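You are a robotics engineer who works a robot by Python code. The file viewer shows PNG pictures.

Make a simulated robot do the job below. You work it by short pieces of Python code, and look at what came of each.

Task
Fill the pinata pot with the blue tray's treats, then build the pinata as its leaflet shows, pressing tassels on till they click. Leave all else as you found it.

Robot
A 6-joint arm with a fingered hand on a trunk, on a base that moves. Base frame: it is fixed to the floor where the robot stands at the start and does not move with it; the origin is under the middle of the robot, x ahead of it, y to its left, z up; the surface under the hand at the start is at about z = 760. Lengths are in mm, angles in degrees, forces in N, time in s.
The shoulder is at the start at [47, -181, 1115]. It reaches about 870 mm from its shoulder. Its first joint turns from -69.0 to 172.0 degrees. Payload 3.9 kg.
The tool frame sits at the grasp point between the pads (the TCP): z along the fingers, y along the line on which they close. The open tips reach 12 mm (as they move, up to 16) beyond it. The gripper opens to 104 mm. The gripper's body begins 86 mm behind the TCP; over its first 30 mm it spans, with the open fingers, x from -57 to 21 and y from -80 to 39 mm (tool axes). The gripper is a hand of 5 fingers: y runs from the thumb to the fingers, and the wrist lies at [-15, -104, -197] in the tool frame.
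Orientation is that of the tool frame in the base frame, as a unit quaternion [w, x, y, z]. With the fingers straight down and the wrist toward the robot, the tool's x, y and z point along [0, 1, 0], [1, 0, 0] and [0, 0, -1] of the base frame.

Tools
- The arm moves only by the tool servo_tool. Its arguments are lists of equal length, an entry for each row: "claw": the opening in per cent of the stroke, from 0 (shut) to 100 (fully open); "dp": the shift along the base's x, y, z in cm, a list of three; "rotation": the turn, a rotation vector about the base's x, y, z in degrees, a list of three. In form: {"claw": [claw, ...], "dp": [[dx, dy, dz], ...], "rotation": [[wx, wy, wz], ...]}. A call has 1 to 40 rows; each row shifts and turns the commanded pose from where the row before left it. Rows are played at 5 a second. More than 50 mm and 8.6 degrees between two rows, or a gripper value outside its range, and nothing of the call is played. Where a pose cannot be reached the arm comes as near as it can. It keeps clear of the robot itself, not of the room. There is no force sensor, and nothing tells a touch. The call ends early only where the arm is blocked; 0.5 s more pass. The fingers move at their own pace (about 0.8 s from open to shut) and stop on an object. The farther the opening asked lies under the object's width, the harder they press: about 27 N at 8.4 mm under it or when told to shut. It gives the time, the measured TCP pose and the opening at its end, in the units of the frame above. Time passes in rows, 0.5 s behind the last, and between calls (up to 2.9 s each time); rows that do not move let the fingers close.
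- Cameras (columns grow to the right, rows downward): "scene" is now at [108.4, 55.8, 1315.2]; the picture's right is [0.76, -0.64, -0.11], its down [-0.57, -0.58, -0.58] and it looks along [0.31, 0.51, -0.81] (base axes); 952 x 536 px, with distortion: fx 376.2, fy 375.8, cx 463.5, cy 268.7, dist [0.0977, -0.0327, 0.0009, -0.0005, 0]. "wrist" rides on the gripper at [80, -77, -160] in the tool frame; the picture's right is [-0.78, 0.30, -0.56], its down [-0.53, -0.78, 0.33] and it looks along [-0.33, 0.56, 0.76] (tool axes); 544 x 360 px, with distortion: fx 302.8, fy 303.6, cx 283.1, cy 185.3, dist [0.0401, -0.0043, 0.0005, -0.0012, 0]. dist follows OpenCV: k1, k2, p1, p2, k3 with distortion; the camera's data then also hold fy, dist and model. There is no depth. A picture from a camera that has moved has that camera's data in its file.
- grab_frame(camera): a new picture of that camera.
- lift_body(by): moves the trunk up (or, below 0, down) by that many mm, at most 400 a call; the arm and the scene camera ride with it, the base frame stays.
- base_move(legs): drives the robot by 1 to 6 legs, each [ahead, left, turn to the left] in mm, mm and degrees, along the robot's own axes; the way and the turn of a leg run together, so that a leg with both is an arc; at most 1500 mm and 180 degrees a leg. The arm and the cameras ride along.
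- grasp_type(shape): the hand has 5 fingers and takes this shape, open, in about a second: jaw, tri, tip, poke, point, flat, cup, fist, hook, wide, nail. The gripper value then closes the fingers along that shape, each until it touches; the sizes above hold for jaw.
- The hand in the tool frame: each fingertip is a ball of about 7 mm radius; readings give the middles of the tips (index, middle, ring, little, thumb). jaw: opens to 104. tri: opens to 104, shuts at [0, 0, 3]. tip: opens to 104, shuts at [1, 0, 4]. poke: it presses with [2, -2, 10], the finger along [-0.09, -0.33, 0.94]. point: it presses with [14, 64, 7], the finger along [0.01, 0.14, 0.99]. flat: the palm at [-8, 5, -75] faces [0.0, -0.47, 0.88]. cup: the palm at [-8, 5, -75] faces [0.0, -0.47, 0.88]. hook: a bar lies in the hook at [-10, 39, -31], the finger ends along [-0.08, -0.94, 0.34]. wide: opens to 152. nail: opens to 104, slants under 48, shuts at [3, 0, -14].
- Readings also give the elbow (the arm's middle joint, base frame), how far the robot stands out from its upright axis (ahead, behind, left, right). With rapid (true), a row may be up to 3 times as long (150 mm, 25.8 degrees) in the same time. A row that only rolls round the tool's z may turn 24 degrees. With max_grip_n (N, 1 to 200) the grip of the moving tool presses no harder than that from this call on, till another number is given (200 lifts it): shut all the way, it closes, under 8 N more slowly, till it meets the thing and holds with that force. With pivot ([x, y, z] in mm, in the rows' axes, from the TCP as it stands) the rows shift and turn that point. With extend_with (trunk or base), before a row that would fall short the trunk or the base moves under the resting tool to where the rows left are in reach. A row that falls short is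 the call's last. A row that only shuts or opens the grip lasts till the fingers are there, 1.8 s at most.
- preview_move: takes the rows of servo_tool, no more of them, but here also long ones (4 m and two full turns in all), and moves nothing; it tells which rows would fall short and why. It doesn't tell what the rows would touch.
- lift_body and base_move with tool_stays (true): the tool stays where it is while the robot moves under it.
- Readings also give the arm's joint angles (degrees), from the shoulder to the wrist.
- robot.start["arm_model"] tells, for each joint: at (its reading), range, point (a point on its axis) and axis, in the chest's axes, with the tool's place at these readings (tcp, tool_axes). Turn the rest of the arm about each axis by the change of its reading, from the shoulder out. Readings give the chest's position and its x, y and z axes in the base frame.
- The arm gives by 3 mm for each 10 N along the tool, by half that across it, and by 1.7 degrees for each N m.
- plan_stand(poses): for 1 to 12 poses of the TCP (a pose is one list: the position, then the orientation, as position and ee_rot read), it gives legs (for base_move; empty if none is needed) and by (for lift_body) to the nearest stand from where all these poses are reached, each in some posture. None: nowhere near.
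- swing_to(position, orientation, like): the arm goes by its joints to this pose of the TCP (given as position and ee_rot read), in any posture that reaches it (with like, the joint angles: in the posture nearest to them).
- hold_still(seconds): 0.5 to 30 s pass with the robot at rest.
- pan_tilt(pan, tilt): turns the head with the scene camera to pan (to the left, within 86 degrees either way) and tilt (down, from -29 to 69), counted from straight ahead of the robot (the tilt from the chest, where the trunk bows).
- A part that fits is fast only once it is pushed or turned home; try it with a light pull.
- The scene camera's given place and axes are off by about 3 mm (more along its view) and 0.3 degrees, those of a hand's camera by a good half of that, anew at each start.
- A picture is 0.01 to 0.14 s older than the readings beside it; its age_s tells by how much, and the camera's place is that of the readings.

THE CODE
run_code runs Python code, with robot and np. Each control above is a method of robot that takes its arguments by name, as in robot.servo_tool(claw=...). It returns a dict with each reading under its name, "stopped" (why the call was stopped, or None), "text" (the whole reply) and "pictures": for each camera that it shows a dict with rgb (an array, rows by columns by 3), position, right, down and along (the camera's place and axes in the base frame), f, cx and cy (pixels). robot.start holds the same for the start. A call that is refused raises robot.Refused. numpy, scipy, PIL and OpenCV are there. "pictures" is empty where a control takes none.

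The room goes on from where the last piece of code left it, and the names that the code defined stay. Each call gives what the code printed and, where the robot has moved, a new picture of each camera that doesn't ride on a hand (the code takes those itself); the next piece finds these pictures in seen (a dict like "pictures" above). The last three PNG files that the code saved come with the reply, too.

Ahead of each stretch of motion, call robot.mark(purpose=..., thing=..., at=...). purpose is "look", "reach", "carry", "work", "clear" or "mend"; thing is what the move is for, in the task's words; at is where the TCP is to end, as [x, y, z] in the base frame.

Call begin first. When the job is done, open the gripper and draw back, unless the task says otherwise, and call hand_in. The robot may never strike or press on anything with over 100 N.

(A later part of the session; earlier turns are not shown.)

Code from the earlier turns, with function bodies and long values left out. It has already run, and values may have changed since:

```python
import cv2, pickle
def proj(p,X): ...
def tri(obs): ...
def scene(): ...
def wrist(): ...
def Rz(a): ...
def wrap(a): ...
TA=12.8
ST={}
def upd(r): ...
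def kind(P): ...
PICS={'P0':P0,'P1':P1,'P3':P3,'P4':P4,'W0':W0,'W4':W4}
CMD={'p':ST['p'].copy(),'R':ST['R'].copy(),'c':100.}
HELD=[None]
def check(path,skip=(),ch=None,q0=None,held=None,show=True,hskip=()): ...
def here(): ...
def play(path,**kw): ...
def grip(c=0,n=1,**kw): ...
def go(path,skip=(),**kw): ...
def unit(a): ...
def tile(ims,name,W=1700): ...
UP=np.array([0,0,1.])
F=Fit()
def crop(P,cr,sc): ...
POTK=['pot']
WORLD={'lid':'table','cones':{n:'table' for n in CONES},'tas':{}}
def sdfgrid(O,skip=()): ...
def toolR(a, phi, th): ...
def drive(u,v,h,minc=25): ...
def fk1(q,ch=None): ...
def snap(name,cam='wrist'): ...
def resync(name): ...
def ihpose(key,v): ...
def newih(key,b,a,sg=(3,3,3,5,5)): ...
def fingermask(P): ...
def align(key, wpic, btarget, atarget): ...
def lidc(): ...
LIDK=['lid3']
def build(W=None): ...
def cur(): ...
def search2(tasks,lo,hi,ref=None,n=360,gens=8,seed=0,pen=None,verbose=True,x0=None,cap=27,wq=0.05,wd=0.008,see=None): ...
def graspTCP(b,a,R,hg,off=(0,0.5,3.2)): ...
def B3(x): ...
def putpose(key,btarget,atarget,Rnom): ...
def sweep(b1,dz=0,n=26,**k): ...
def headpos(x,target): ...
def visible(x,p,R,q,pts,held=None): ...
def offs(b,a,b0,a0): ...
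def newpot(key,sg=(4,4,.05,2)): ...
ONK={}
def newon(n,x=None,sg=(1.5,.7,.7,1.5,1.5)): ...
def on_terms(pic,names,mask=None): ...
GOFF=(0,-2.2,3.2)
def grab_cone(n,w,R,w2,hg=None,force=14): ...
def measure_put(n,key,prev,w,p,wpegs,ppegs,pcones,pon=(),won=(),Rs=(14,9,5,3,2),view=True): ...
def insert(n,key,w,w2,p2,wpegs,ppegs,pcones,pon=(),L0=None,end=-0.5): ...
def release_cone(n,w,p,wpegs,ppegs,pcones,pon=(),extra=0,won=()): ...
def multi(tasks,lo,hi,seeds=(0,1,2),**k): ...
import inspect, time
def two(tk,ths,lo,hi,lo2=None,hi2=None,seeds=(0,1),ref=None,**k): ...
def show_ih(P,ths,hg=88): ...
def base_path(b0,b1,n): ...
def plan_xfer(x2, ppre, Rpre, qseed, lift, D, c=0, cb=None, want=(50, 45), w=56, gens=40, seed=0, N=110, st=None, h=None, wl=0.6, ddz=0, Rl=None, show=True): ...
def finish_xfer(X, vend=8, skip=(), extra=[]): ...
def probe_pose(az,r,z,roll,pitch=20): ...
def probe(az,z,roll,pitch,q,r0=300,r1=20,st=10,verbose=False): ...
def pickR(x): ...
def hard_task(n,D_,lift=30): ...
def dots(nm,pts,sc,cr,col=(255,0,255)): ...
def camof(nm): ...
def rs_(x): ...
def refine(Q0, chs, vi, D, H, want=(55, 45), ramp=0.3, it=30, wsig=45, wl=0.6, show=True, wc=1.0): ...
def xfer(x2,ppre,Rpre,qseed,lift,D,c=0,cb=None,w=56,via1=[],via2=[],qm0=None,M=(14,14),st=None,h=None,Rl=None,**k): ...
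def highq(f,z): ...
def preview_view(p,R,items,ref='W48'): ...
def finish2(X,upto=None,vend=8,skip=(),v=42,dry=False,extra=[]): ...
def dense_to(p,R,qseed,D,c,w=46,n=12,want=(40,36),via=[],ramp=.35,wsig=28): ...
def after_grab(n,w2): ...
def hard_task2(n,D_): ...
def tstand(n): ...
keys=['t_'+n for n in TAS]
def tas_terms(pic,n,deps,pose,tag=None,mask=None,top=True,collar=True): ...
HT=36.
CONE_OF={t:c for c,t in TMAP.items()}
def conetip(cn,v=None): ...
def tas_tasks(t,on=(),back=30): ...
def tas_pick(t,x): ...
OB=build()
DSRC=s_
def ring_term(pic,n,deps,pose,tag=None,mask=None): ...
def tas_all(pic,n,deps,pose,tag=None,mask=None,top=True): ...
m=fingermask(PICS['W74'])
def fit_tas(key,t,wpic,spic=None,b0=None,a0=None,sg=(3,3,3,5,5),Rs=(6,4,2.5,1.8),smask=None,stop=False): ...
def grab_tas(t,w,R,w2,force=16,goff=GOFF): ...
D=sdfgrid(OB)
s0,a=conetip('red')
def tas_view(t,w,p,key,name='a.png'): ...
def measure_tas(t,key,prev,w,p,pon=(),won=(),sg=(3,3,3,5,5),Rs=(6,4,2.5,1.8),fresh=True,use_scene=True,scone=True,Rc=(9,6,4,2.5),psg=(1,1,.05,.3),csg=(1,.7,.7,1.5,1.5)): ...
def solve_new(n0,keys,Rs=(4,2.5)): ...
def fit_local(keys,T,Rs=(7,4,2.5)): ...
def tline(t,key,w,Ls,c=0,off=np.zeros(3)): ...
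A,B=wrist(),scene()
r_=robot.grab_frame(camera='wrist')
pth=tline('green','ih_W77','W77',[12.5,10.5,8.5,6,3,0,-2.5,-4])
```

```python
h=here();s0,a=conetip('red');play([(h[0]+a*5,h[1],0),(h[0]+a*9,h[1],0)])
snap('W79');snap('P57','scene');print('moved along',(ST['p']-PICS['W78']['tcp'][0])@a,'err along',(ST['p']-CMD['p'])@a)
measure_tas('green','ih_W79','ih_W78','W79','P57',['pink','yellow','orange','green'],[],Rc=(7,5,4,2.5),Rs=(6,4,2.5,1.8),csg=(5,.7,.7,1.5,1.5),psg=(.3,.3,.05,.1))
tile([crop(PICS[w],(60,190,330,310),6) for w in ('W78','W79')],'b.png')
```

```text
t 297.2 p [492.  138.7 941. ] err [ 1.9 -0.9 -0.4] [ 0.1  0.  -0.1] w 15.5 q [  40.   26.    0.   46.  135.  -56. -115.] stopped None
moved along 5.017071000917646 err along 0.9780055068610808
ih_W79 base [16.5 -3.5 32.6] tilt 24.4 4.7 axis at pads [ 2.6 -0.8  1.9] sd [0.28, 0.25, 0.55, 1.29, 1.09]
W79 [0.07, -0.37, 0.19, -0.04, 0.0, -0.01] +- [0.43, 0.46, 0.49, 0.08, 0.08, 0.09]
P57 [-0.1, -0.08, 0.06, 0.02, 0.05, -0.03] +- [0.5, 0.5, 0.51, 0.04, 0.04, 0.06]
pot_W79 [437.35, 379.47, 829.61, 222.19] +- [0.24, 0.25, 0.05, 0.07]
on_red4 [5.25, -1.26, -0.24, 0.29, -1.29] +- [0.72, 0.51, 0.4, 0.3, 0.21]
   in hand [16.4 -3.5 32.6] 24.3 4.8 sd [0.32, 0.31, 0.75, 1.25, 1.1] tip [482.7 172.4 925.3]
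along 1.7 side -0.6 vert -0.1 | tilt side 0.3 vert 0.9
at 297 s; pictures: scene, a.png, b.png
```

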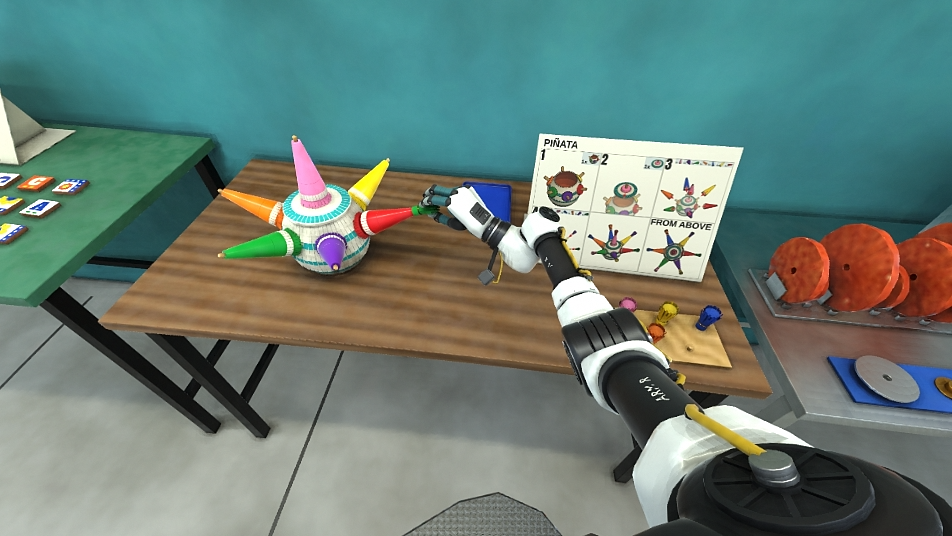

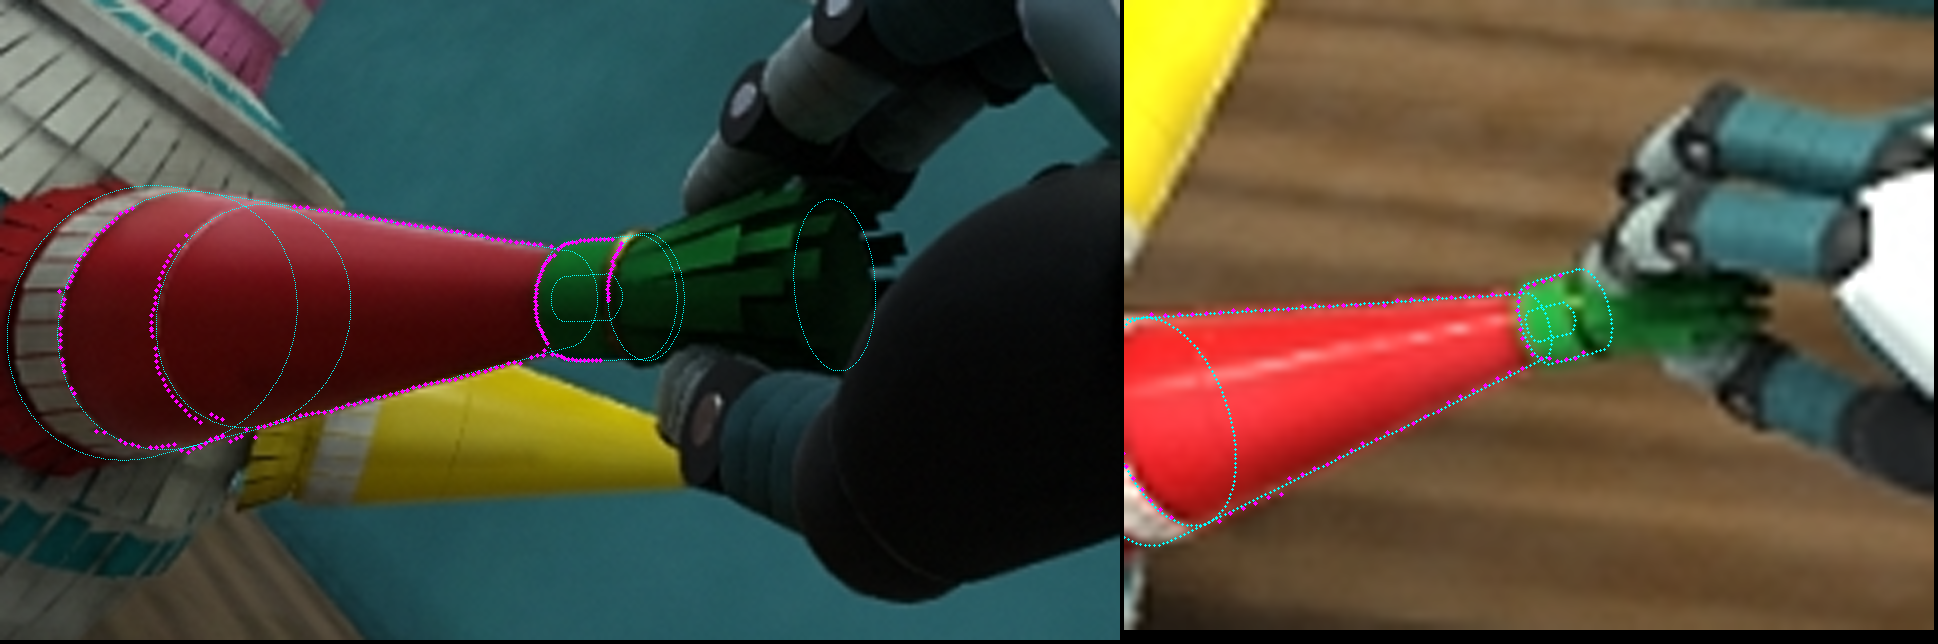

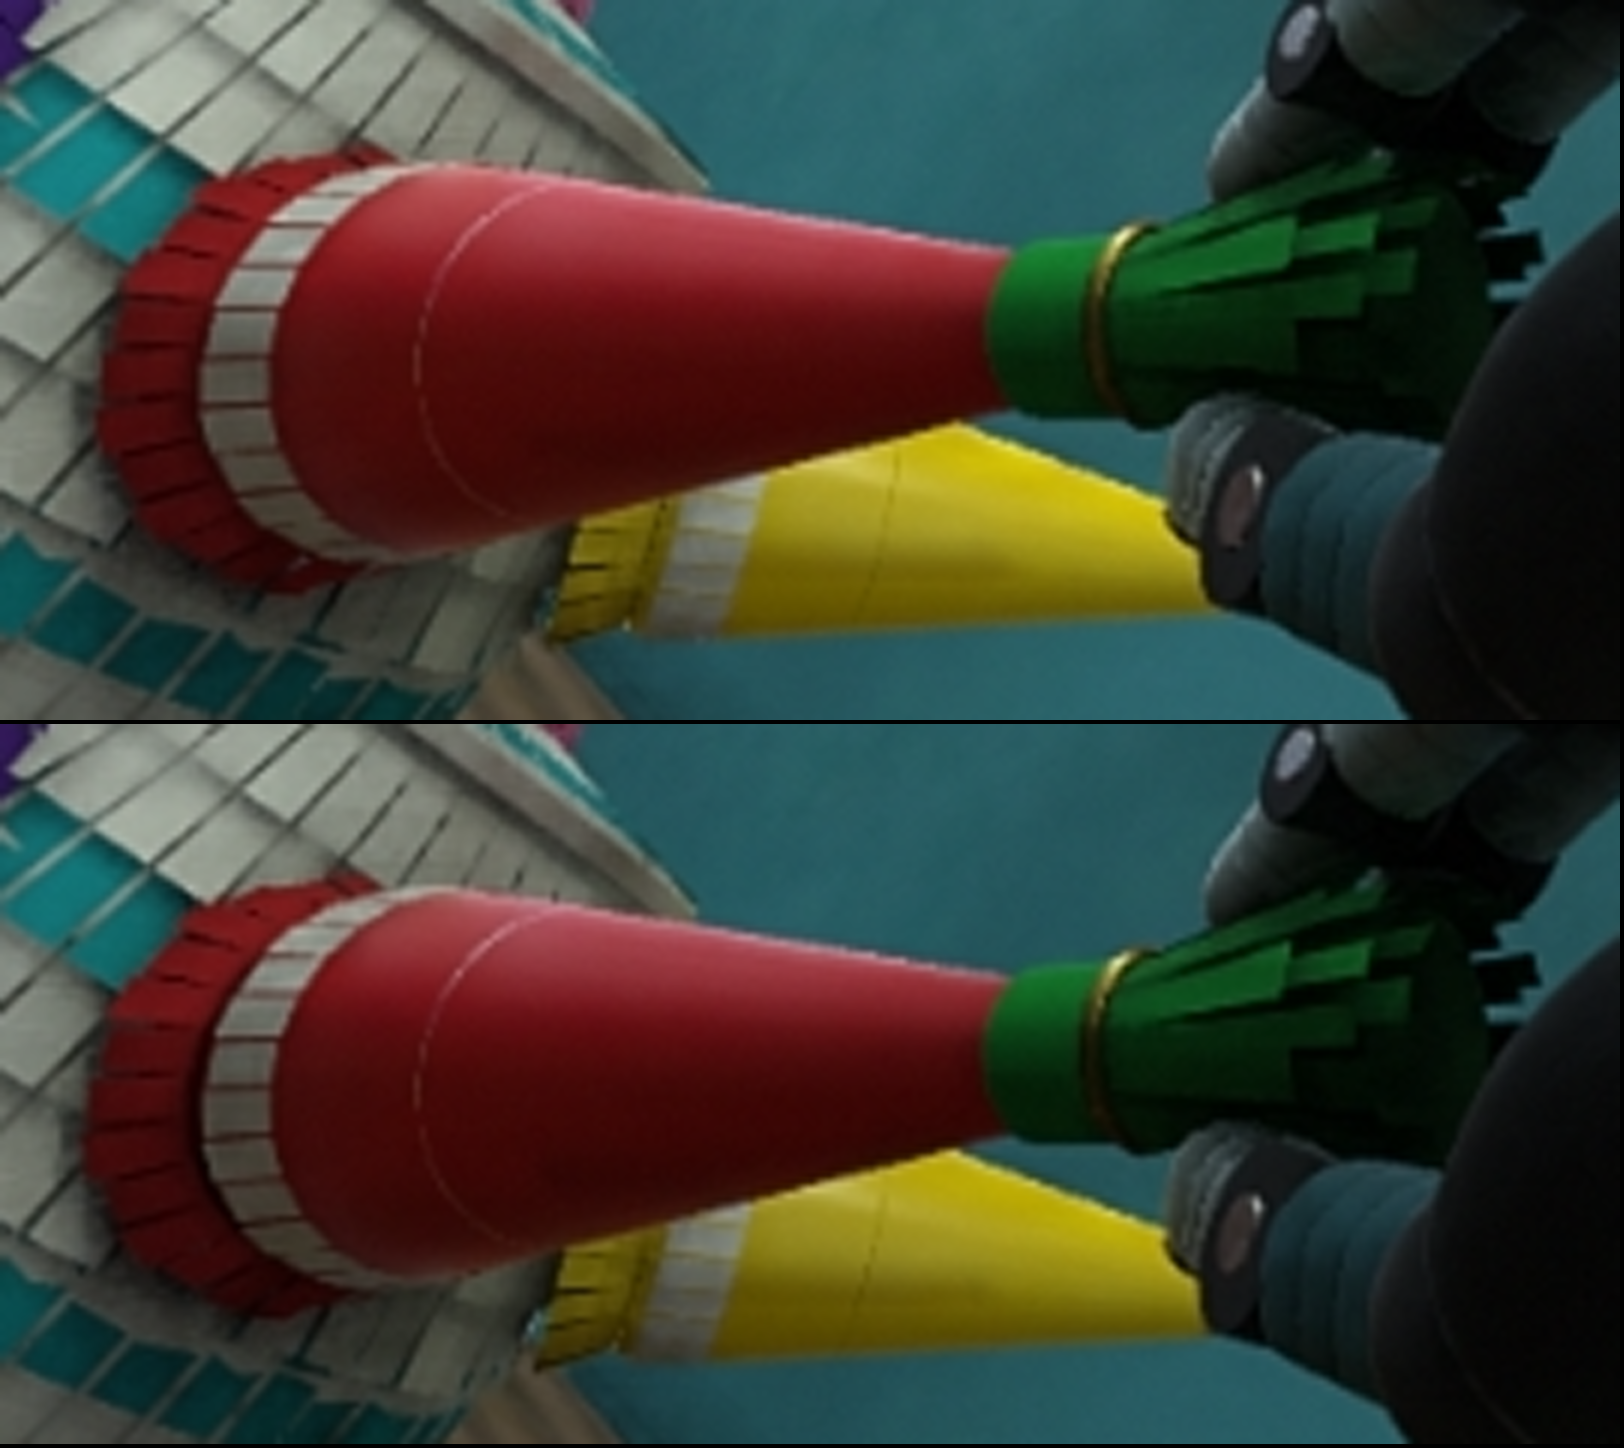

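```python
def release_tas(t,w,p,pon=(),back=8.0,won=()):
    cn=CONE_OF[t];h=here();s0,a=conetip(cn);play([(h[0]-a*back*.55,h[1],0),(h[0]-a*back,h[1],0)]);print('err along',((ST['p']-CMD['p'])@a).round(1))
    robot.mark(purpose='clear',thing=t+' tassel',at=(CMD['p']+a*35).tolist());grip(48);snap(w);snap(p,'scene');HELD[0]=None;WORLD['tas'][t]='on'
    newpot('pot_'+w,(1,1,.05,.3));k=newon(cn,x=np.r_[2.2,F.v[ONK[cn]][1:]]);n0=len(F.T);on_terms(w,[cn]+list(won),fingermask(PICS[w]));on_terms(p,[cn]+list(pon));free=[k,w,p,POTK[0]]
    if cn=='pink': F.par('lid_'+w,lidc(),(1,1,.3));LIDK[0]='lid_'+w;free+=[LIDK[0]]
    solve_new(n0,free,(6,4,2.5));s0,a=conetip(cn);key='tw_'+w;newih(key,s0,a,(2,2,2,4,4));n1=len(F.T);pose=lambda v:ihpose(key,v)
    tas_all(w,t,[key],pose,'held',mask=fingermask(PICS[w]));tas_terms(p,t,[key],pose,'held',top=False);fit_local([key],F.T[n1:],(4,2.5,1.8));F.show(k,POTK[0]);print('tassel on tip:',offs(*ihpose(key,F.v),*conetip(cn)));globals()['OB']=build()
    uv=proj(F.cam(p),s0).astype(int);tile([crop(PICS[w],(40,180,370,320),4),crop(PICS[p],(max(0,uv[0]-50),max(0,uv[1]-40),uv[0]+50,uv[1]+40),6)],'a.png',2000)
release_tas('green','W80','P58',['pink','yellow','orange','green'])
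```

```text
t 298.1 p [490.  142.8 939.7] err [ 1.5 -3.9  1.5] [ 0.  -0.  -0.2] w 15.9 q [  41.   25.    0.   44.  135.  -56. -116.] stopped None
err along 4.4
t 299.7 p [490.4 146.6 939.1] err [ 1.9 -0.1  0.9] [ 0.1  0.  -0.1] w 50.0 q [  41.   25.    0.   44.  135.  -56. -117.] stopped None
on_red5 [2.07, -0.89, -0.22, -0.4, -1.23] +- 
pot_W80 [436.92, 379.3, 829.61, 222.13] +- 
tassel on tip: along 0.6 side 0.7 vert -1.0 | tilt side 2.8 vert 0.3
at 300 s; pictures: scene, a.png
```

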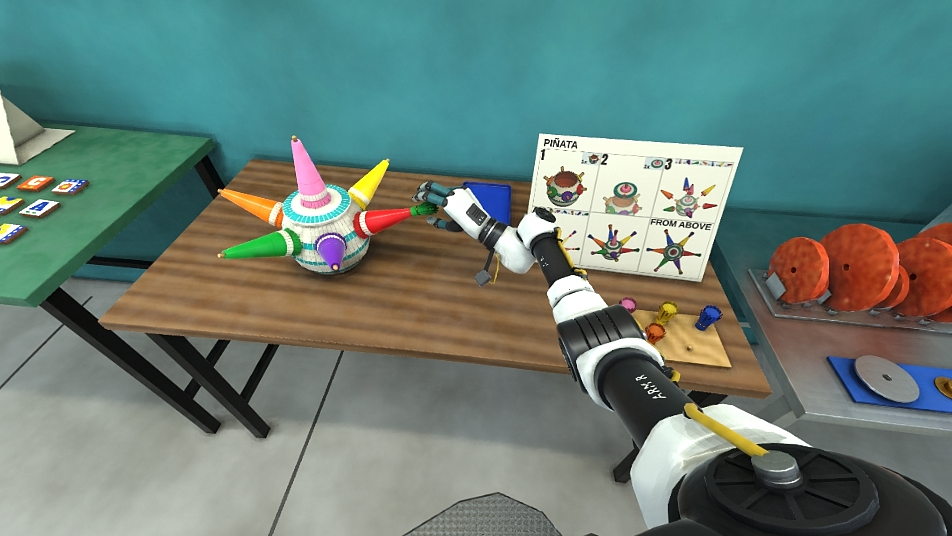

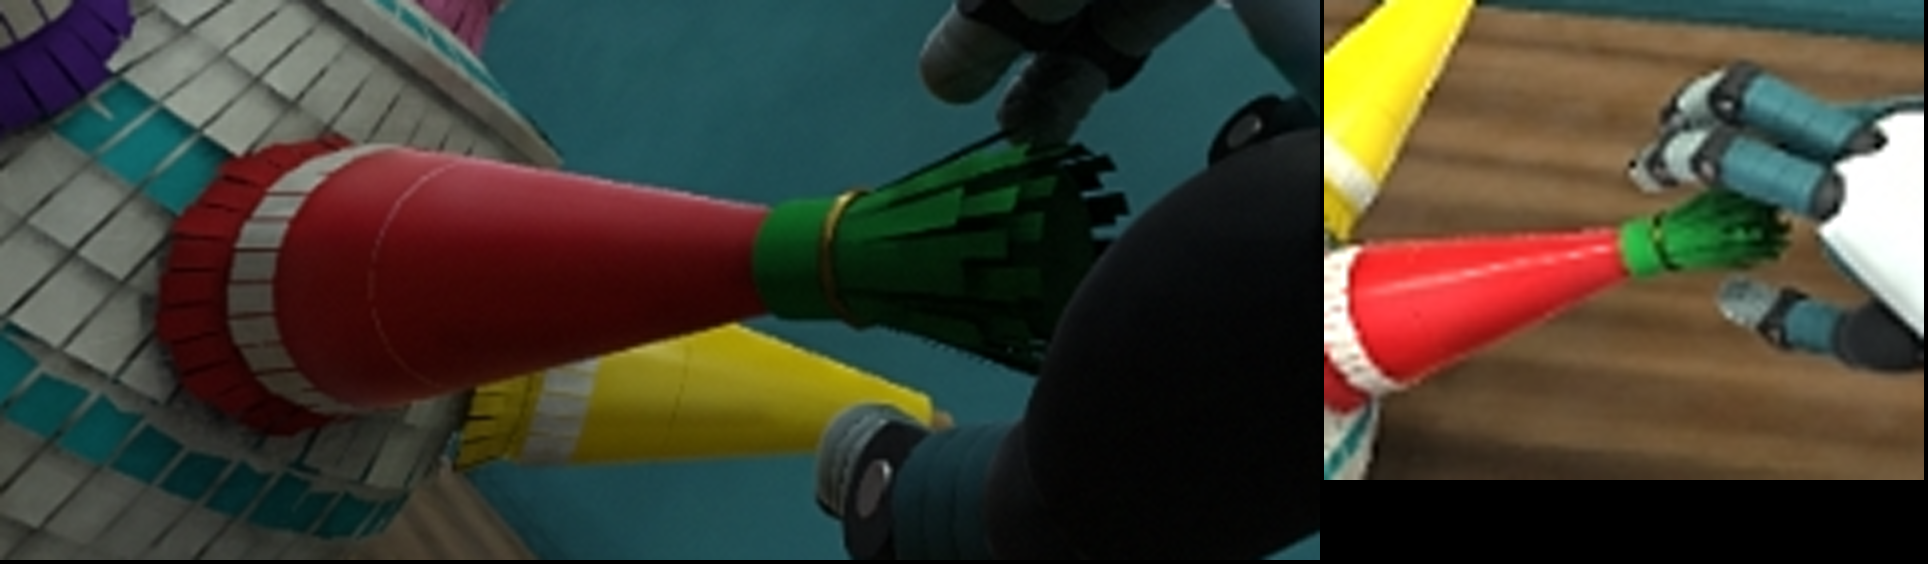

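```python
for nm,a_,b_ in (('corner',(679,347),(803,414)),('disc1 top',(668,196),(800,237)),('disc big top',(712,179),(866,223)),('rack foot',(640,262),(772,313)),('mat',(716,331),(851,400))):
    x=tri([(camof('P53'),np.array(a_,float)),(camof('P58'),np.array(b_,float))]);x=x[0] if isinstance(x,tuple) else x;print(nm,(x@Rz(TA)).round())
```

```text
corner [ 276. -761.  679.]
disc1 top [ 663. -847.  814.]
disc big top [ 613. -897.  902.]
rack foot [ 375. -645.  862.]
mat [ 316. -864.  682.]
at 300 s; pictures: none, as the robot has not moved
```

```python
ON=['green'];tk=tas_tasks('orange',ON);dz=cur()[3];print(cur(),ST['q']);t0=time.time();oO={}
for th in (48,56,64):
    print('== theta',th)
    b2=multi([tk[1]],[-200,0,40,dz,th,0,-20],[22,800,115,dz,th,0,120],seeds=(0,1),ref=(np.array([-100,-200,60,dz]),np.array([10,55,0,70,70,-65,-70])),wq=.02,wd=.004,cap=24)
    b1=multi([tk[0]],[-450,-900,-10,dz,th,-60,0],[0,100,110,dz,th,200,0],seeds=(0,1,2),ref=((cur()+b2[0][:4])/2,(ST['q']+b2[2][1][0])/2),wq=.04,wd=.004,cap=22);oO[th]=(b1,b2)
print(time.time()-t0)
```

```text
[-217.9 -128.1   46.5  109.8] [  41.1   25.1    0.    43.7  134.9  -56.5 -116.6]
== theta 48
  alts [([-38, 490, 84, 110, 48, 0, 14], np.float64(10.1))]
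x [-36.0, 487.0, 83.0, 110.0, 48.0, 0.0, 18.0] score 10.3
     q [3, 72, 0, 60, 52, -101, -37] margin,arm,hand (14.0, 69.0, 28.0)
     q [33, 61, 0, 39, 22, -102, -54] margin,arm,hand (13.0, 90.0, 51.0)
  alts [([-278, -104, 25, 110, 48, 123, 0], np.float64(21.3)), ([-358, -231, 32, 110, 48, 128, 0], np.float64(21.2))]
x [-334.0, -177.0, 26.0, 110.0, 48.0, 124.0, 0.0] score 21.3
     q [37, 34, 0, 42, 84, -78, -148] margin,arm,hand (23.0, 90.0, 19.0)
     q [31, 39, 0, 61, 87, -80, -133] margin,arm,hand (35.0, 90.0, 50.0)
== theta 56
  alts [([-56, 503, 81, 110, 56, 0, 17], np.float64(14.4))]
x [-54.0, 536.0, 79.0, 110.0, 56.0, 0.0, 13.0] score 14.9
     q [5, 68, 0, 61, 38, -98, -43] margin,arm,hand (17.0, 90.0, 28.0)
     q [29, 59, 0, 43, 16, -96, -57] margin,arm,hand (18.0, 90.0, 50.0)
  alts [([-264, -163, 17, 110, 56, 123, 0], np.float64(20.9)), ([-368, -282, 32, 110, 56, 126, 0], np.float64(20.9))]
x [-292.0, -134.0, 21.0, 110.0, 56.0, 119.0, 0.0] score 21.0
     q [24, 37, 0, 56, 95, -72, -150] margin,arm,hand (22.0, 90.0, 19.0)
     q [21, 43, 0, 71, 97, -71, -137] margin,arm,hand (35.0, 90.0, 48.0)
== theta 64
  alts [([-67, 620, 69, 110, 64, 0, 17], np.float64(21.4))]
x [-67.0, 622.0, 72.0, 110.0, 64.0, 0.0, 6.0] score 21.5
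     q [12, 60, 0, 58, 16, -91, -54] margin,arm,hand (24.0, 90.0, 27.0)
     q [30, 54, 0, 42, 3, -87, -62] margin,arm,hand (24.0, 90.0, 49.0)
  alts [([-310, -214, 19, 110, 64, 116, 0], np.float64(20.4)), ([-449, -416, 42, 110, 64, 117, 0], np.float64(20.3))]
x [-315.0, -220.0, 18.0, 110.0, 64.0, 117.0, 0.0] score 20.4
     q [23, 26, 0, 64, 89, -62, -150] margin,arm,hand (22.0, 90.0, 19.0)
     q [21, 29, 0, 79, 86, -63, -135] margin,arm,hand (35.0, 90.0, 46.0)
79.65488600730896
at 300 s; pictures: none, as the robot has not moved
```

```python
def putinfo(t,b,k_=None):
    x=b[0];s0,a=conetip(CONE_OF[t]);R=toolR(a,x[6],x[4]);p=graspTCP(s0+a*15,a,R,HT,GOFF);o=headpos(x,s0);d=s0-o
    wc=p+R@np.array([80,-77,-160]);pr=lambda v:unit(v-a*(v@a))
    print('   vis',visible(x,p,R,b[2][0][0],[s0+a*L for L in (-40,0,10,22)]),'pan',round(wrap(np.degrees(np.arctan2(d[1],d[0]))-x[2])),'tilt',round(np.degrees(np.arctan2(-d[2],np.hypot(*d[:2])))),'dist',round(np.linalg.norm(d)),'angle between views',round(np.degrees(np.arccos(abs(pr(d)@pr(s0-wc))))))
PB={}
for th in (56,64):
    for ph in ((0,25),(25,50),(50,75),(75,110)):
        print('==',th,ph);b=search2([tk[1]],[-200,0,40,dz,th,0,ph[0]],[22,800,115,dz,th,0,ph[1]],n=260,cap=24);putinfo('orange',b);PB[th,ph[0]]=b
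```

```text
== 56 (0, 25)
x [-55.0, 551.0, 77.0, 110.0, 56.0, 0.0, 18.0] score 19.3
     q [8, 68, 0, 60, 40, -97, -49] margin,arm,hand (18.0, 90.0, 27.0)
     q [33, 59, 0, 42, 18, -96, -62] margin,arm,hand (18.0, 90.0, 50.0)
   vis [-37, -49, -48, -42] pan -78 tilt 37 dist 854 angle between views 14
== 56 (25, 50)
x [-51.0, 533.0, 75.0, 110.0, 56.0, 0.0, 31.0] score 18.1
     q [12, 69, 0, 61, 50, -97, -56] margin,arm,hand (18.0, 83.0, 27.0)
     q [37, 59, 0, 42, 26, -99, -70] margin,arm,hand (16.0, 90.0, 50.0)
   vis [-21, -24, -24, -22] pan -75 tilt 37 dist 848 angle between views 3
== 56 (50, 75)
x [-40.0, 458.0, 78.0, 110.0, 56.0, 0.0, 50.0] score 13.6
     q [16, 71, 0, 59, 67, -99, -62] margin,arm,hand (16.0, 43.0, 27.0)
     q [46, 59, 0, 38, 38, -103, -77] margin,arm,hand (12.0, 90.0, 50.0)
   vis [-3, 11, 13, 13] pan -72 tilt 38 dist 829 angle between views 12
== 56 (75, 110)
x [22.0, 218.0, 93.0, 110.0, 56.0, 0.0, 83.0] score 12.6
     q [-3, 84, 0, 57, 117, -83, -69] margin,arm,hand (12.0, 63.0, 27.0)
     q [34, 69, 0, 41, 82, -102, -73] margin,arm,hand (12.0, 26.0, 50.0)
   vis [27, 36, 34, 25] pan -67 tilt 40 dist 792 angle between views 29
== 64 (0, 25)
x [-66.0, 637.0, 68.0, 110.0, 64.0, 0.0, 10.0] score 26.1
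     q [19, 57, 0, 56, 14, -91, -60] margin,arm,hand (24.0, 90.0, 27.0)
     q [35, 52, 0, 41, 2, -86, -68] margin,arm,hand (24.0, 90.0, 49.0)
   vis [-9, -3, 1, 3] pan -74 tilt 35 dist 882 angle between views 19
== 64 (25, 50)
x [-68.0, 565.0, 72.0, 110.0, 64.0, 0.0, 28.0] score 23.9
     q [14, 65, 0, 63, 40, -93, -61] margin,arm,hand (22.0, 90.0, 27.0)
     q [34, 57, 0, 47, 22, -93, -73] margin,arm,hand (22.0, 90.0, 49.0)
   vis [-39, -37, -43, -47] pan -73 tilt 36 dist 867 angle between views 4
== 64 (50, 75)
x [21.0, 132.0, 96.0, 110.0, 64.0, 0.0, 73.0] score 17.8
     q [6, 78, 0, 68, 93, -80, -52] margin,arm,hand (17.0, 82.0, 27.0)
     q [31, 66, 0, 53, 71, -94, -60] margin,arm,hand (19.0, 33.0, 49.0)
   vis [47, 42, 33, 25] pan -64 tilt 39 dist 812 angle between views 14
== 64 (75, 110)
x [22.0, 184.0, 90.0, 110.0, 64.0, 0.0, 83.0] score 21.5
     q [7, 77, 0, 66, 102, -81, -64] margin,arm,hand (20.0, 87.0, 26.0)
     q [31, 66, 0, 53, 82, -95, -69] margin,arm,hand (20.0, 40.0, 49.0)
   vis [52, 42, 33, 25] pan -61 tilt 40 dist 798 angle between views 27
at 300 s; pictures: none, as the robot has not moved
```

```python
def tas_pick(t,x,goff=GOFF):
    R=toolR(UP,x[5],x[4]);g=graspTCP(np.r_[F.v['t_'+t],F.v['bz'][0]],UP,R,HT,goff);return g,R,g-R[:,2]*24+[0,0,30]
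def plan_pick(t,b1,lift,**k):
    global OB,D;g,R,pre=tas_pick(t,b1[0]);OB=build();D=sdfgrid(OB);HELD[0]=None
    X=xfer(b1[0],pre,R,b1[2][1][0],lift,D,c=48,cb=48,w=50,qm0=[highq(0,960),highq(.5,960),highq(1,960),highq(.5,1080)],**k)
    check(X['p1']);sweep(B3(b1[0]),n=60,state=(*fk1(X['qm']),X['qm'],ST['ch'],ST['b']));print(X['P'].round().astype(int).tolist()[::3]);return X,g,R
def see_tas(t,w,p=None,others=(),pt=()):
    snap(w);n0=len(F.T);m=fingermask(PICS[w]);free=[w]
    for n in [t]+list(others): tas_all(w,n,['t_'+n,'bz'],tstand(n),mask=m,top=False)
    solve_new(n0,free,(5,3,2));F.solve(2,free+['t_'+t]);F.show(w,'t_'+t);tile([F.view(w,None,4,crop=(60,130,380,350))],'a.png')
b1=oO[64][0];b2=PB[64,75]
X,g,Rk=plan_pick('orange',b1,conetip('red')[1]*34)
```

```text
cost 675 len 611 direct 509 margin 27.0 sig 65.0
  arm  [63, 62, 63, 65, 68, 71, 74, 77, 80, 82, 84, 89, 90, 90, 90, 90, 90, 90, 90, 90, 90, 90, 90, 90, 90, 90, 90, 90, 90, 90, 90, 90, 90, 90, 90, 90, 90, 90, 90, 90]
  hand [12, 18, 24, 31, 38, 43, 44, 45, 45, 46, 47, 49, 53, 57, 77, 77, 67, 51, 44, 49, 63, 59, 62, 64, 66, 59, 63, 60, 57, 54, 51, 48, 46, 43, 40, 36, 33, 29, 26, 23]
  ql [  38.   29.    0.   49.  137.  -56. -113.] qm [  25.   35.    0.   75.  114.  -61. -124.] qp [  21.   30.    0.   80.   88.  -61. -138.] 
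  mid [442.   68.  913.4] after [ 407.4 -367.   913.4]
rows 10 ikerr 0.1 at 0 margin 28.0 at 1 maxdq 6.0 qend [  25.   35.    0.   75.  114.  -61. -124.] 
  near [((3, 0), 'hand_tas_green'), ((30, 0), 'hand_cone_red')]
sweep ('tas_red', 44) legs 336 max u -218
[[495, 116, 952], [483, 92, 959], [469, 77, 955], [457, 72, 939], [446, 69, 920], [451, 1, 913], [454, -101, 913], [446, -202, 913], [427, -302, 913], [407, -368, 909], [407, -370, 894], [407, -372, 879], [406, -373, 862], [405, -373, 844]]
at 300 s; pictures: none, as the robot has not moved
```

```python
go(X['p1']);robot.mark(purpose='reach',thing='orange tassel',at=g.tolist());drive(*b1[0][:3],minc=35);finish2(X)
see_tas('orange','W81',others=['yellow','blue'])
```

```text
rows 10 ikerr 0.1 at 0 margin 28.0 at 1 maxdq 6.0 qend [  25.   35.    0.   75.  114.  -61. -124.] 
  near [((3, 0), 'hand_tas_green'), ((30, 0), 'hand_cone_red')]
t 302.1 p [443.5  66.4 913.8] err [ 1.5 -1.6  0.4] [-0.2 -0.  -0.5] w 50.0 q [  24.   36.    0.   77.  113.  -60. -123.] stopped None
sweep ('tas_red', 45) legs 336 max u -218
base [-254.8 -282.3   17.9] uv [-311.  -218.8] p [ 407.  -373.2  915.5] stopped None t 304.4 out [624.0, 317.0, 284.0, 503.0]
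rows 8 ikerr 0.1 at 0 margin 34.0 at 7 maxdq 5.0 qend [  22.   29.    0.   80.   87.  -61. -138.] 
  near [((21, 7), 'hand_tas_orange'), ((39, 7), 'hand_tas_red')]
t 306.3 p [ 406.  -373.9  842.2] err [ 1.1 -1.  -2.1] [ 0.1 -0.   0.1] w 50.0 q [  21.   29.    0.   81.   87.  -61. -138.] stopped None
W81 [-1.16, 1.1, -0.95, 0.15, 0.14, 0.07] +- [0.32, 0.31, 0.41, 0.07, 0.08, 0.07]
t_orange [427.74, -363.89] +- [0.1, 0.12]
at 306 s; pictures: scene, a.png
```

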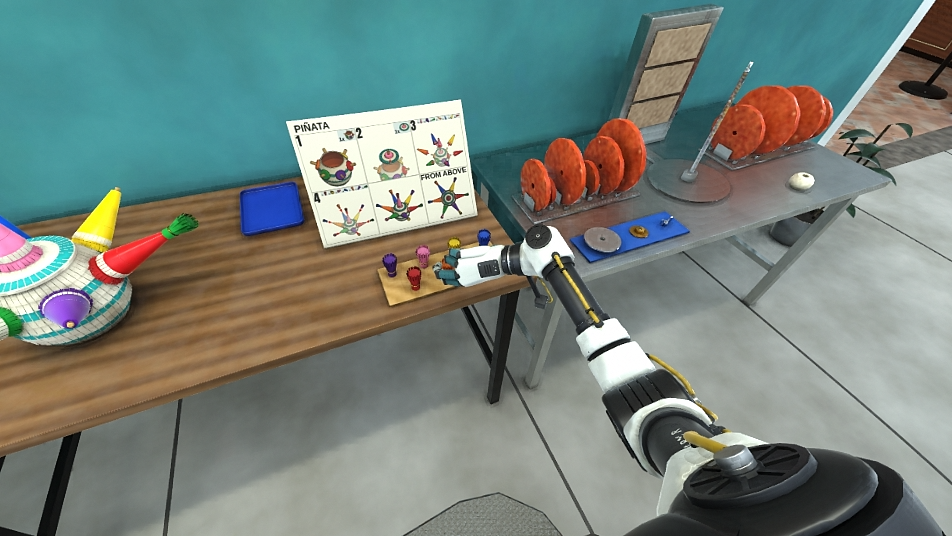

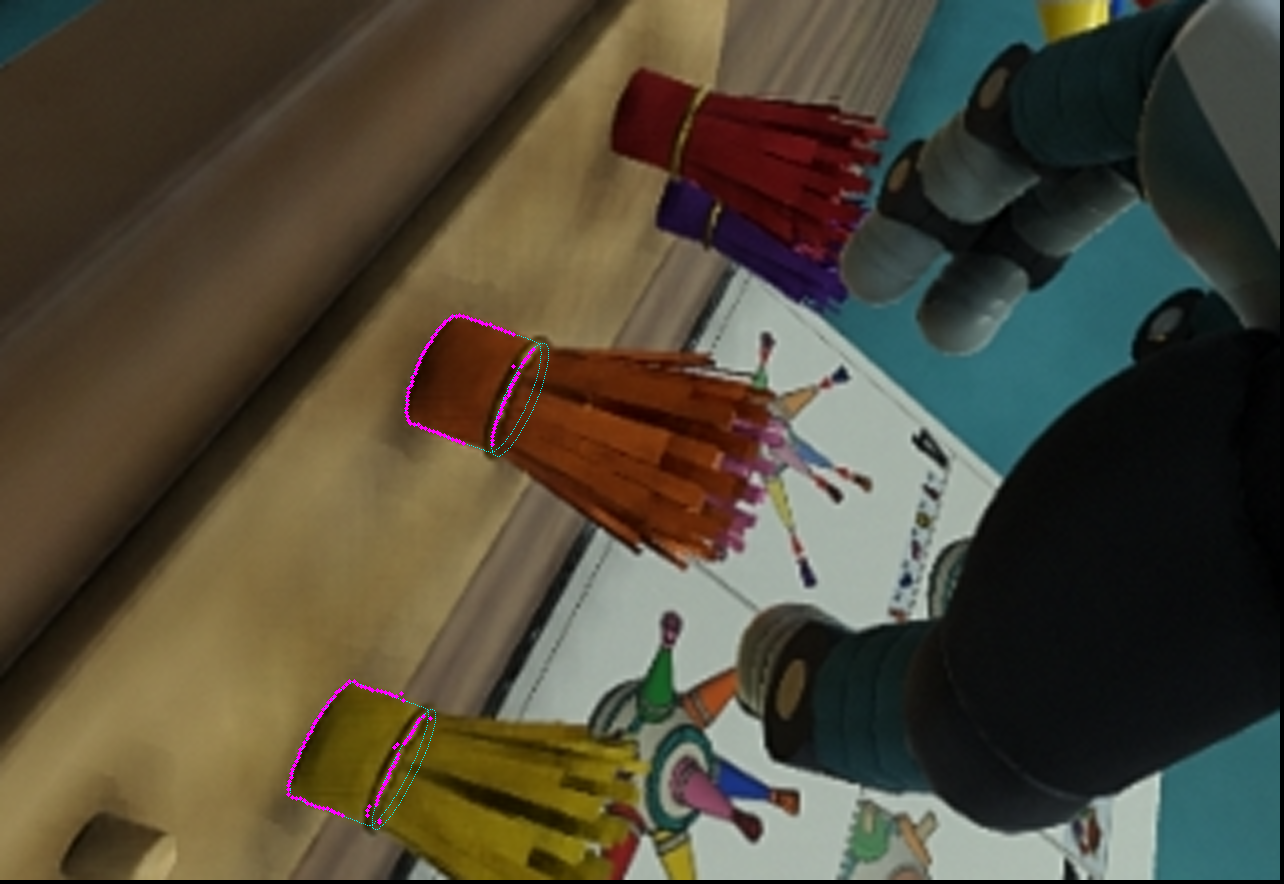

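```python
s_=DSRC.replace("    if ridge=='any':\n","    if ridge=='chroma':\n        g=np.linalg.norm(gaussian_filter1d(Pf/(Pf.sum(2,keepdims=True)+8),4.,axis=1,order=2),axis=2)*16;pk=(g>=np.roll(g,1,1))&(g>np.roll(g,-1,1))&(g>.015)&np.roll(inn,13,1)&np.roll(inn,-13,1)\n    elif ridge=='any':\n")
exec(s_);DSRC=s_
def ring_term(pic,n,deps,pose,tag=None,mask=None): F.term(pic,deps+['tr'],lambda v:(*pose(v),[tuple(v['tr'])]),'T'+n,(tag or 'tas_'+n)+'_ring',ridge=True if n=='yellow' else 'chroma',front=1e-6,mask=mask,step=1.)
TT=[t for t in F.T if t['kw'].get('ridge')=='any']
for t in TT: t['kw']['ridge']=True if t['col']=='Tyellow' else 'chroma'
m=fingermask(PICS['W81']);n0=len(F.T)
for n in ('red','purple'): tas_all('W81',n,['t_'+n,'bz'],tstand(n),mask=m,top=False)
TT=[t for t in F.T if t['col'].startswith('T') and kind(PICS[t['pic']])=='wrist'];F.v['tr'][0]=14.5
for R_ in (2.5,2): F.detect(R_,TT);F.solve(2)
F.show('W81','W74','ts','tr','bz','wrist',*keys)
tile([F.view('W81',None,4,crop=(100,130,320,350)),F.view('W78',['held'],6,crop=(200,200,330,290))],'a.png',2000)
```

```text
Traceback (most recent call last):
  File "code203", line 4, in <module>
    TT=[t for t in F.T if t['kw'].get('ridge')=='any']
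                          ~^^^^^^
KeyError: 'kw'
at 306 s; pictures: none, as the robot has not moved
```

```python
for t in F.T:
    if t.get('kw',{}).get('ridge')=='any': t['kw']['ridge']=True if t['col']=='Tyellow' else 'chroma'
m=fingermask(PICS['W81']);n0=len(F.T)
for n in ('red','purple'): tas_all('W81',n,['t_'+n,'bz'],tstand(n),mask=m,top=False)
TT=[t for t in F.T if t.get('col','').startswith('T') and kind(PICS[t['pic']])=='wrist'];F.v['tr'][0]=14.5
for R_ in (2.5,2): F.detect(R_,TT);F.solve(2)
F.show('W81','W74','ts','tr','bz','wrist',*keys)
tile([F.view('W81',None,4,crop=(100,130,320,350)),F.view('W78',['held'],6,crop=(200,200,330,290))],'a.png',2000)
```

```text
W81 [-0.71, 0.91, -0.52, 0.12, 0.1, 0.11] +- [0.41, 0.36, 0.42, 0.07, 0.07, 0.07]
W74 [0.46, -0.74, 0.09, -0.13, -0.01, 0.03] +- [0.4, 0.4, 0.45, 0.07, 0.07, 0.07]
ts [9.89, 14.0, 12.5, 50.77] +- [0.05, 0.05, 0.08, 0.18]
tr [15.13, 10.07] +- [0.18, 0.24]
bz [767.01] +- [0.41]
wrist [-1.31, 1.51, 3.27, -0.14, -0.11, 0.09] +- [0.17, 0.15, 0.2, 0.03, 0.02, 0.02]
t_purple [458.88, -233.49] +- [0.31, 0.27]
t_pink [476.66, -311.16] +- [0.33, 0.29]
t_red [409.45, -285.77] +- [0.29, 0.28]
t_yellow [494.37, -389.49] +- [0.42, 0.35]
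t_blue [512.84, -467.0] +- [0.4, 0.36]
t_orange [427.32, -363.49] +- [0.31, 0.29]
t_green [445.27, -441.63] +- [0.32, 0.32]
at 306 s; pictures: a.png
```

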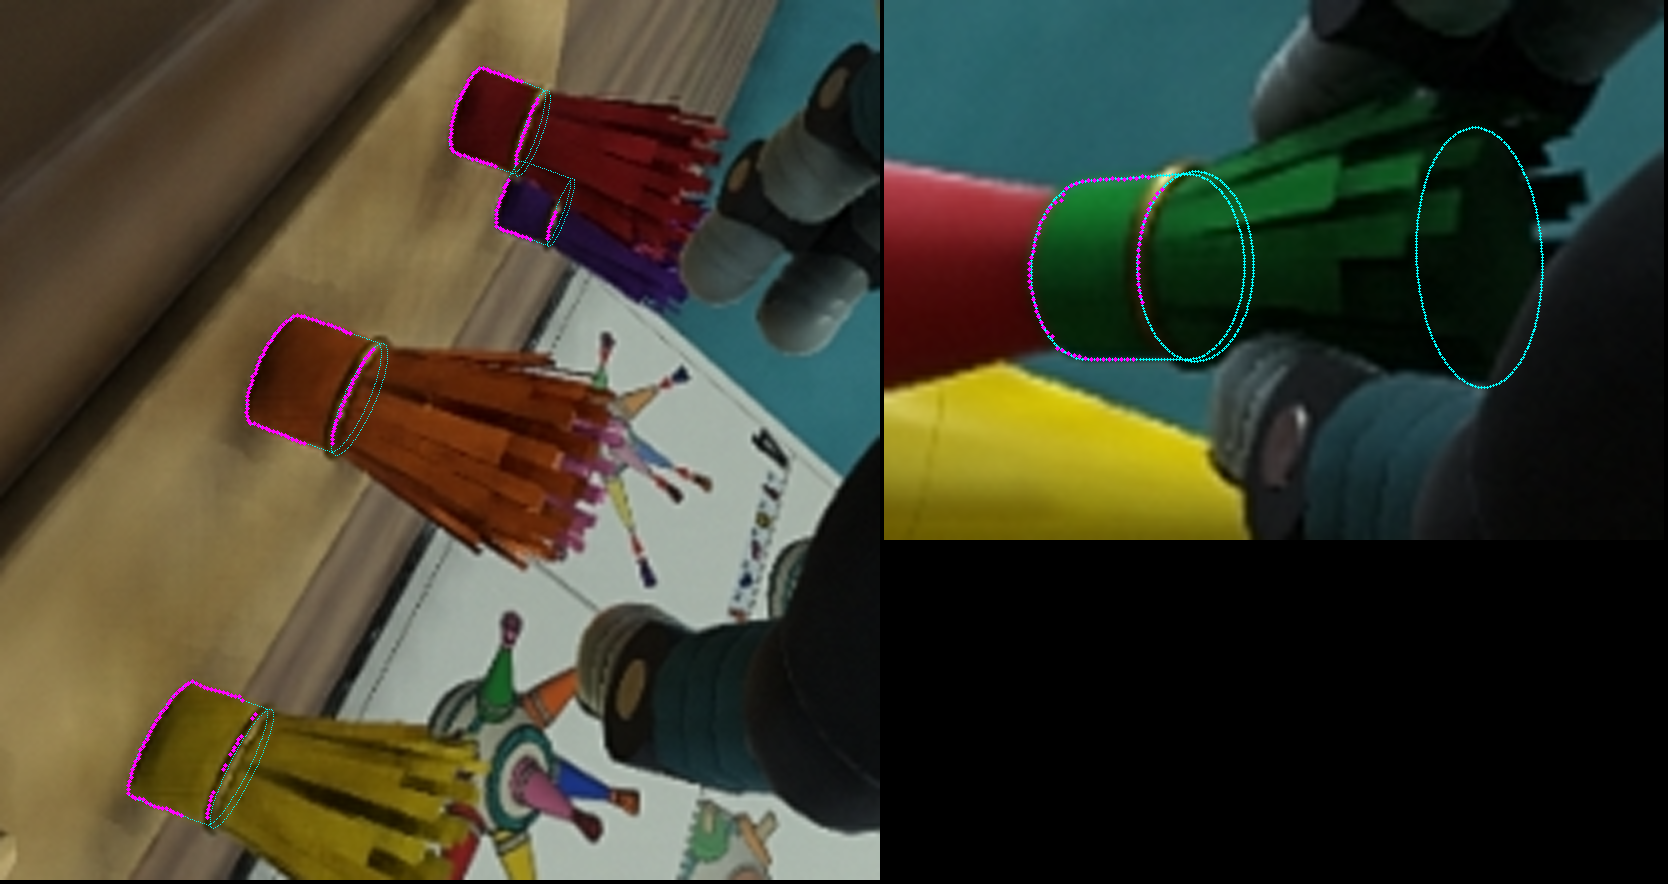

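```python
def plan_carry(t,k,b2,gap=28,zs=(960,1050,1130),**kw):
    global D;D=sdfgrid(OB);s0,a=conetip(CONE_OF[t]);ppre,Rpre=putpose(k,s0+a*gap,a,toolR(a,b2[0][6],b2[0][4]))
    X=xfer(b2[0],ppre,Rpre,b2[2][1][0],[0,0,28],D,w=20,qm0=[highq(f_,z) for f_ in (.3,.9) for z in zs],**kw)
    check(X['p1']);sweep(B3(b2[0]),n=60,state=(*fk1(X['qm']),X['qm'],ST['ch'],ST['b']));print(X['P'].round().astype(int).tolist()[::3]);return X
k=grab_tas('orange','W81',Rk,'W82',goff=(0,-2.2,2.2))
X=plan_carry('orange',k,b2,gap=25)
```

```text
true tcp [ 407.  -375.2  841.7] cmd [ 404.9 -372.9  844.3] [-0.  -0.1 -0. ]
rows 6 ikerr 0.1 at 4 margin 23.0 at 4 maxdq 4.0 qend [  29.   25.    0.   65.   87.  -62. -149.] 
  near [((20, 4), 'hand_tas_red'), ((25, 4), 'hand_table'), ((28, 4), 'hand_tas_yellow'), ((34, 4), 'hand_tas_pink')]
t 309.2 p [ 422.4 -360.6  806. ] err [-2.2  1.8  2. ] [0.2 0.3 0.1] w 20.5 q [  27.   25.    0.   68.   87.  -62. -147.] stopped None
[[8.4, 10.6, 4.0], [-8.3, 16.6, 4.3], [-25.0, -6.8, -54.7], [-36.7, -7.6, -62.1], [-0.4, -22.9, 3.2]]
ih_W82 base [33.3 -7.3 17.7] tilt 65.2 4.6 axis at pads [ 0.  -4.3  2.3] sd [0.51, 0.51, 1.16, 0.51, 0.94]
[ 426.7 -366.4  768.2] [-0.8  4.5 57.1] stood at [ 427.3 -363.5  767. ]
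cost 1512 len 1811 direct 953 margin 29.0 sig 40.0
  arm  [90, 90, 90, 90, 90, 90, 90, 90, 90, 90, 90, 90, 90, 90, 90, 90, 90, 90, 90, 90, 90, 90, 90, 90, 90, 90, 53, 56, 58, 59, 60, 61, 62, 63, 64, 65, 66, 67, 68, 68]
  hand [30, 40, 51, 63, 75, 87, 99, 108, 108, 108, 108, 108, 108, 108, 108, 108, 108, 108, 108, 80, 87, 61, 66, 44, 44, 74, 58, 66, 76, 85, 96, 99, 87, 75, 63, 51, 40, 29, 19, 12]
  ql [  27.   26.    0.   71.   86.  -63. -143.] qm [ 15.  73.   0.  91. 111. -71. -79.] qp [ 25.  71.   0.  61.  92. -85. -62.] 
  mid [ 328.  -580.4  990.8] after [445.8 644.7 990.8]
rows 11 ikerr 0.1 at 10 margin 25.0 at 0 maxdq 10.0 qend [ 15.  73.   0.  91. 111. -71. -79.] 
  near [((9, 0), 'held_table'), ((31, 0), 'held_tas_yellow'), ((32, 0), 'held_tas_pink'), ((33, 0), 'hand_table'), ((36, 0), 'hand_tas_pink'), ((37, 0), 'hand_tas_red'), ((40, 0), 'hand_tas_yellow'), ((41, 0), 'held_tas_red')]
sweep ('lid', 41) legs 154 max u 22
[[425, -362, 832], [404, -418, 866], [383, -470, 901], [361, -519, 939], [337, -566, 978], [446, -417, 991], [560, -136, 991], [589, 165, 991], [531, 461, 991], [461, 641, 989], [507, 628, 982], [551, 612, 975], [592, 592, 968], [630, 561, 953]]
at 309 s; pictures: scene, a.png
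```

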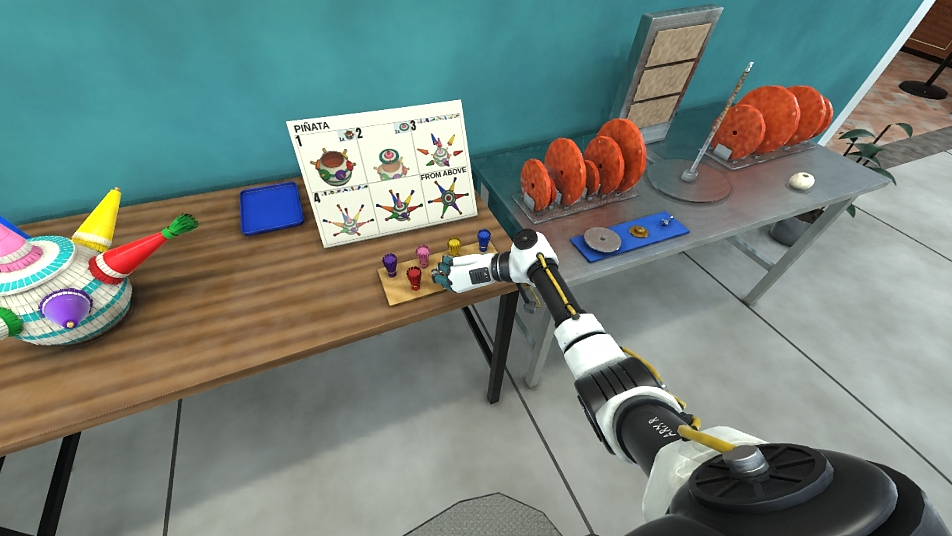

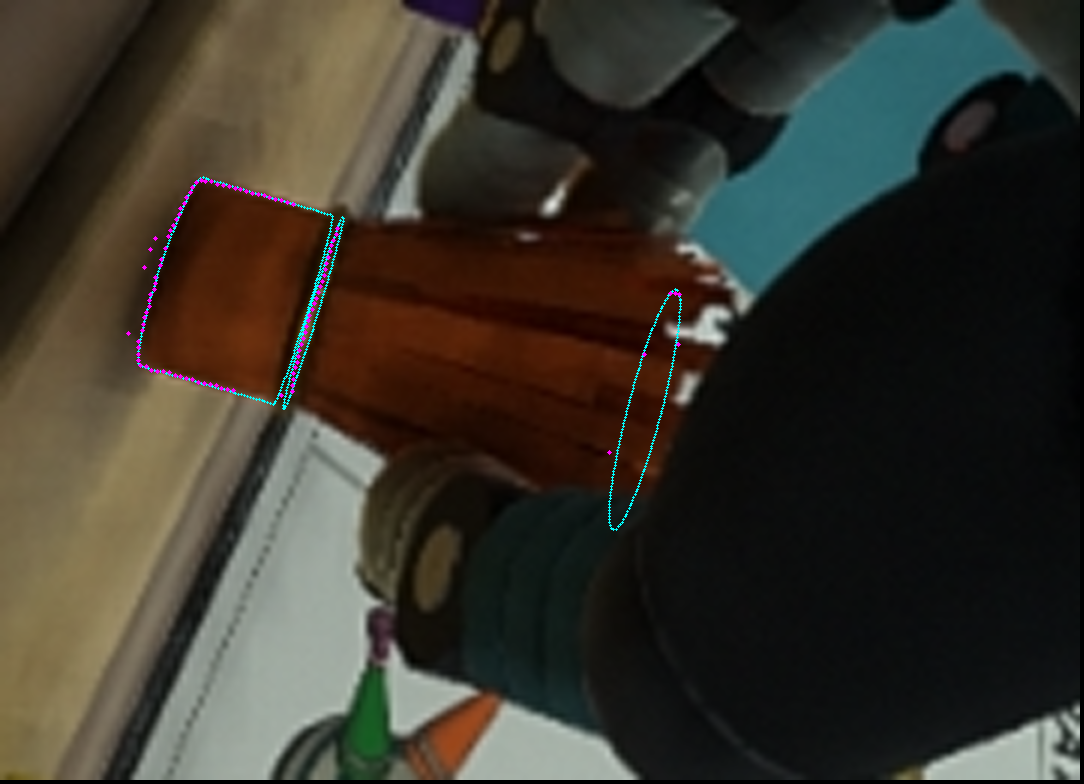

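```python
X=plan_carry('orange',k,b2,gap=25,want=(70,70),zs=(1000,1080,1150),wl=.9)
```

```text
cost 1941 len 1838 direct 953 margin 29.0 sig 40.0
  arm  [90, 90, 90, 90, 90, 90, 90, 90, 90, 90, 90, 90, 90, 90, 90, 90, 90, 90, 90, 90, 90, 90, 90, 90, 90, 90, 69, 70, 70, 71, 71, 71, 71, 71, 71, 70, 70, 70, 70, 68]
  hand [30, 42, 55, 69, 83, 97, 108, 108, 108, 108, 108, 108, 108, 108, 108, 108, 108, 108, 108, 92, 103, 73, 88, 69, 67, 90, 77, 83, 90, 98, 107, 107, 94, 82, 70, 58, 46, 34, 22, 12]
  ql [  27.   26.    0.   71.   86.  -63. -143.] qm [ 17.  75.   0.  92. 112. -72. -76.] qp [ 25.  71.   0.  61.  92. -85. -62.] 
  mid [ 328.8 -582.6 1018.3] after [ 448.1  644.8 1018.3]
rows 12 ikerr 0.1 at 0 margin 25.0 at 0 maxdq 10.0 qend [ 17.  75.   0.  92. 112. -72. -76.] 
  near [((8, 0), 'held_table'), ((31, 0), 'held_tas_yellow'), ((32, 0), 'hand_table'), ((32, 0), 'held_tas_pink'), ((36, 0), 'hand_tas_pink'), ((37, 0), 'hand_tas_red'), ((40, 0), 'hand_tas_yellow'), ((41, 0), 'held_tas_red')]
sweep ('cone_pink', 61) legs 154 max u 22
[[425, -362, 832], [404, -418, 872], [385, -471, 914], [363, -521, 958], [338, -568, 1003], [448, -419, 1018], [562, -138, 1018], [591, 164, 1018], [533, 461, 1018], [464, 641, 1015], [509, 629, 1004], [552, 614, 993], [594, 593, 980], [630, 561, 953]]
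at 309 s; pictures: none, as the robot has not moved
```

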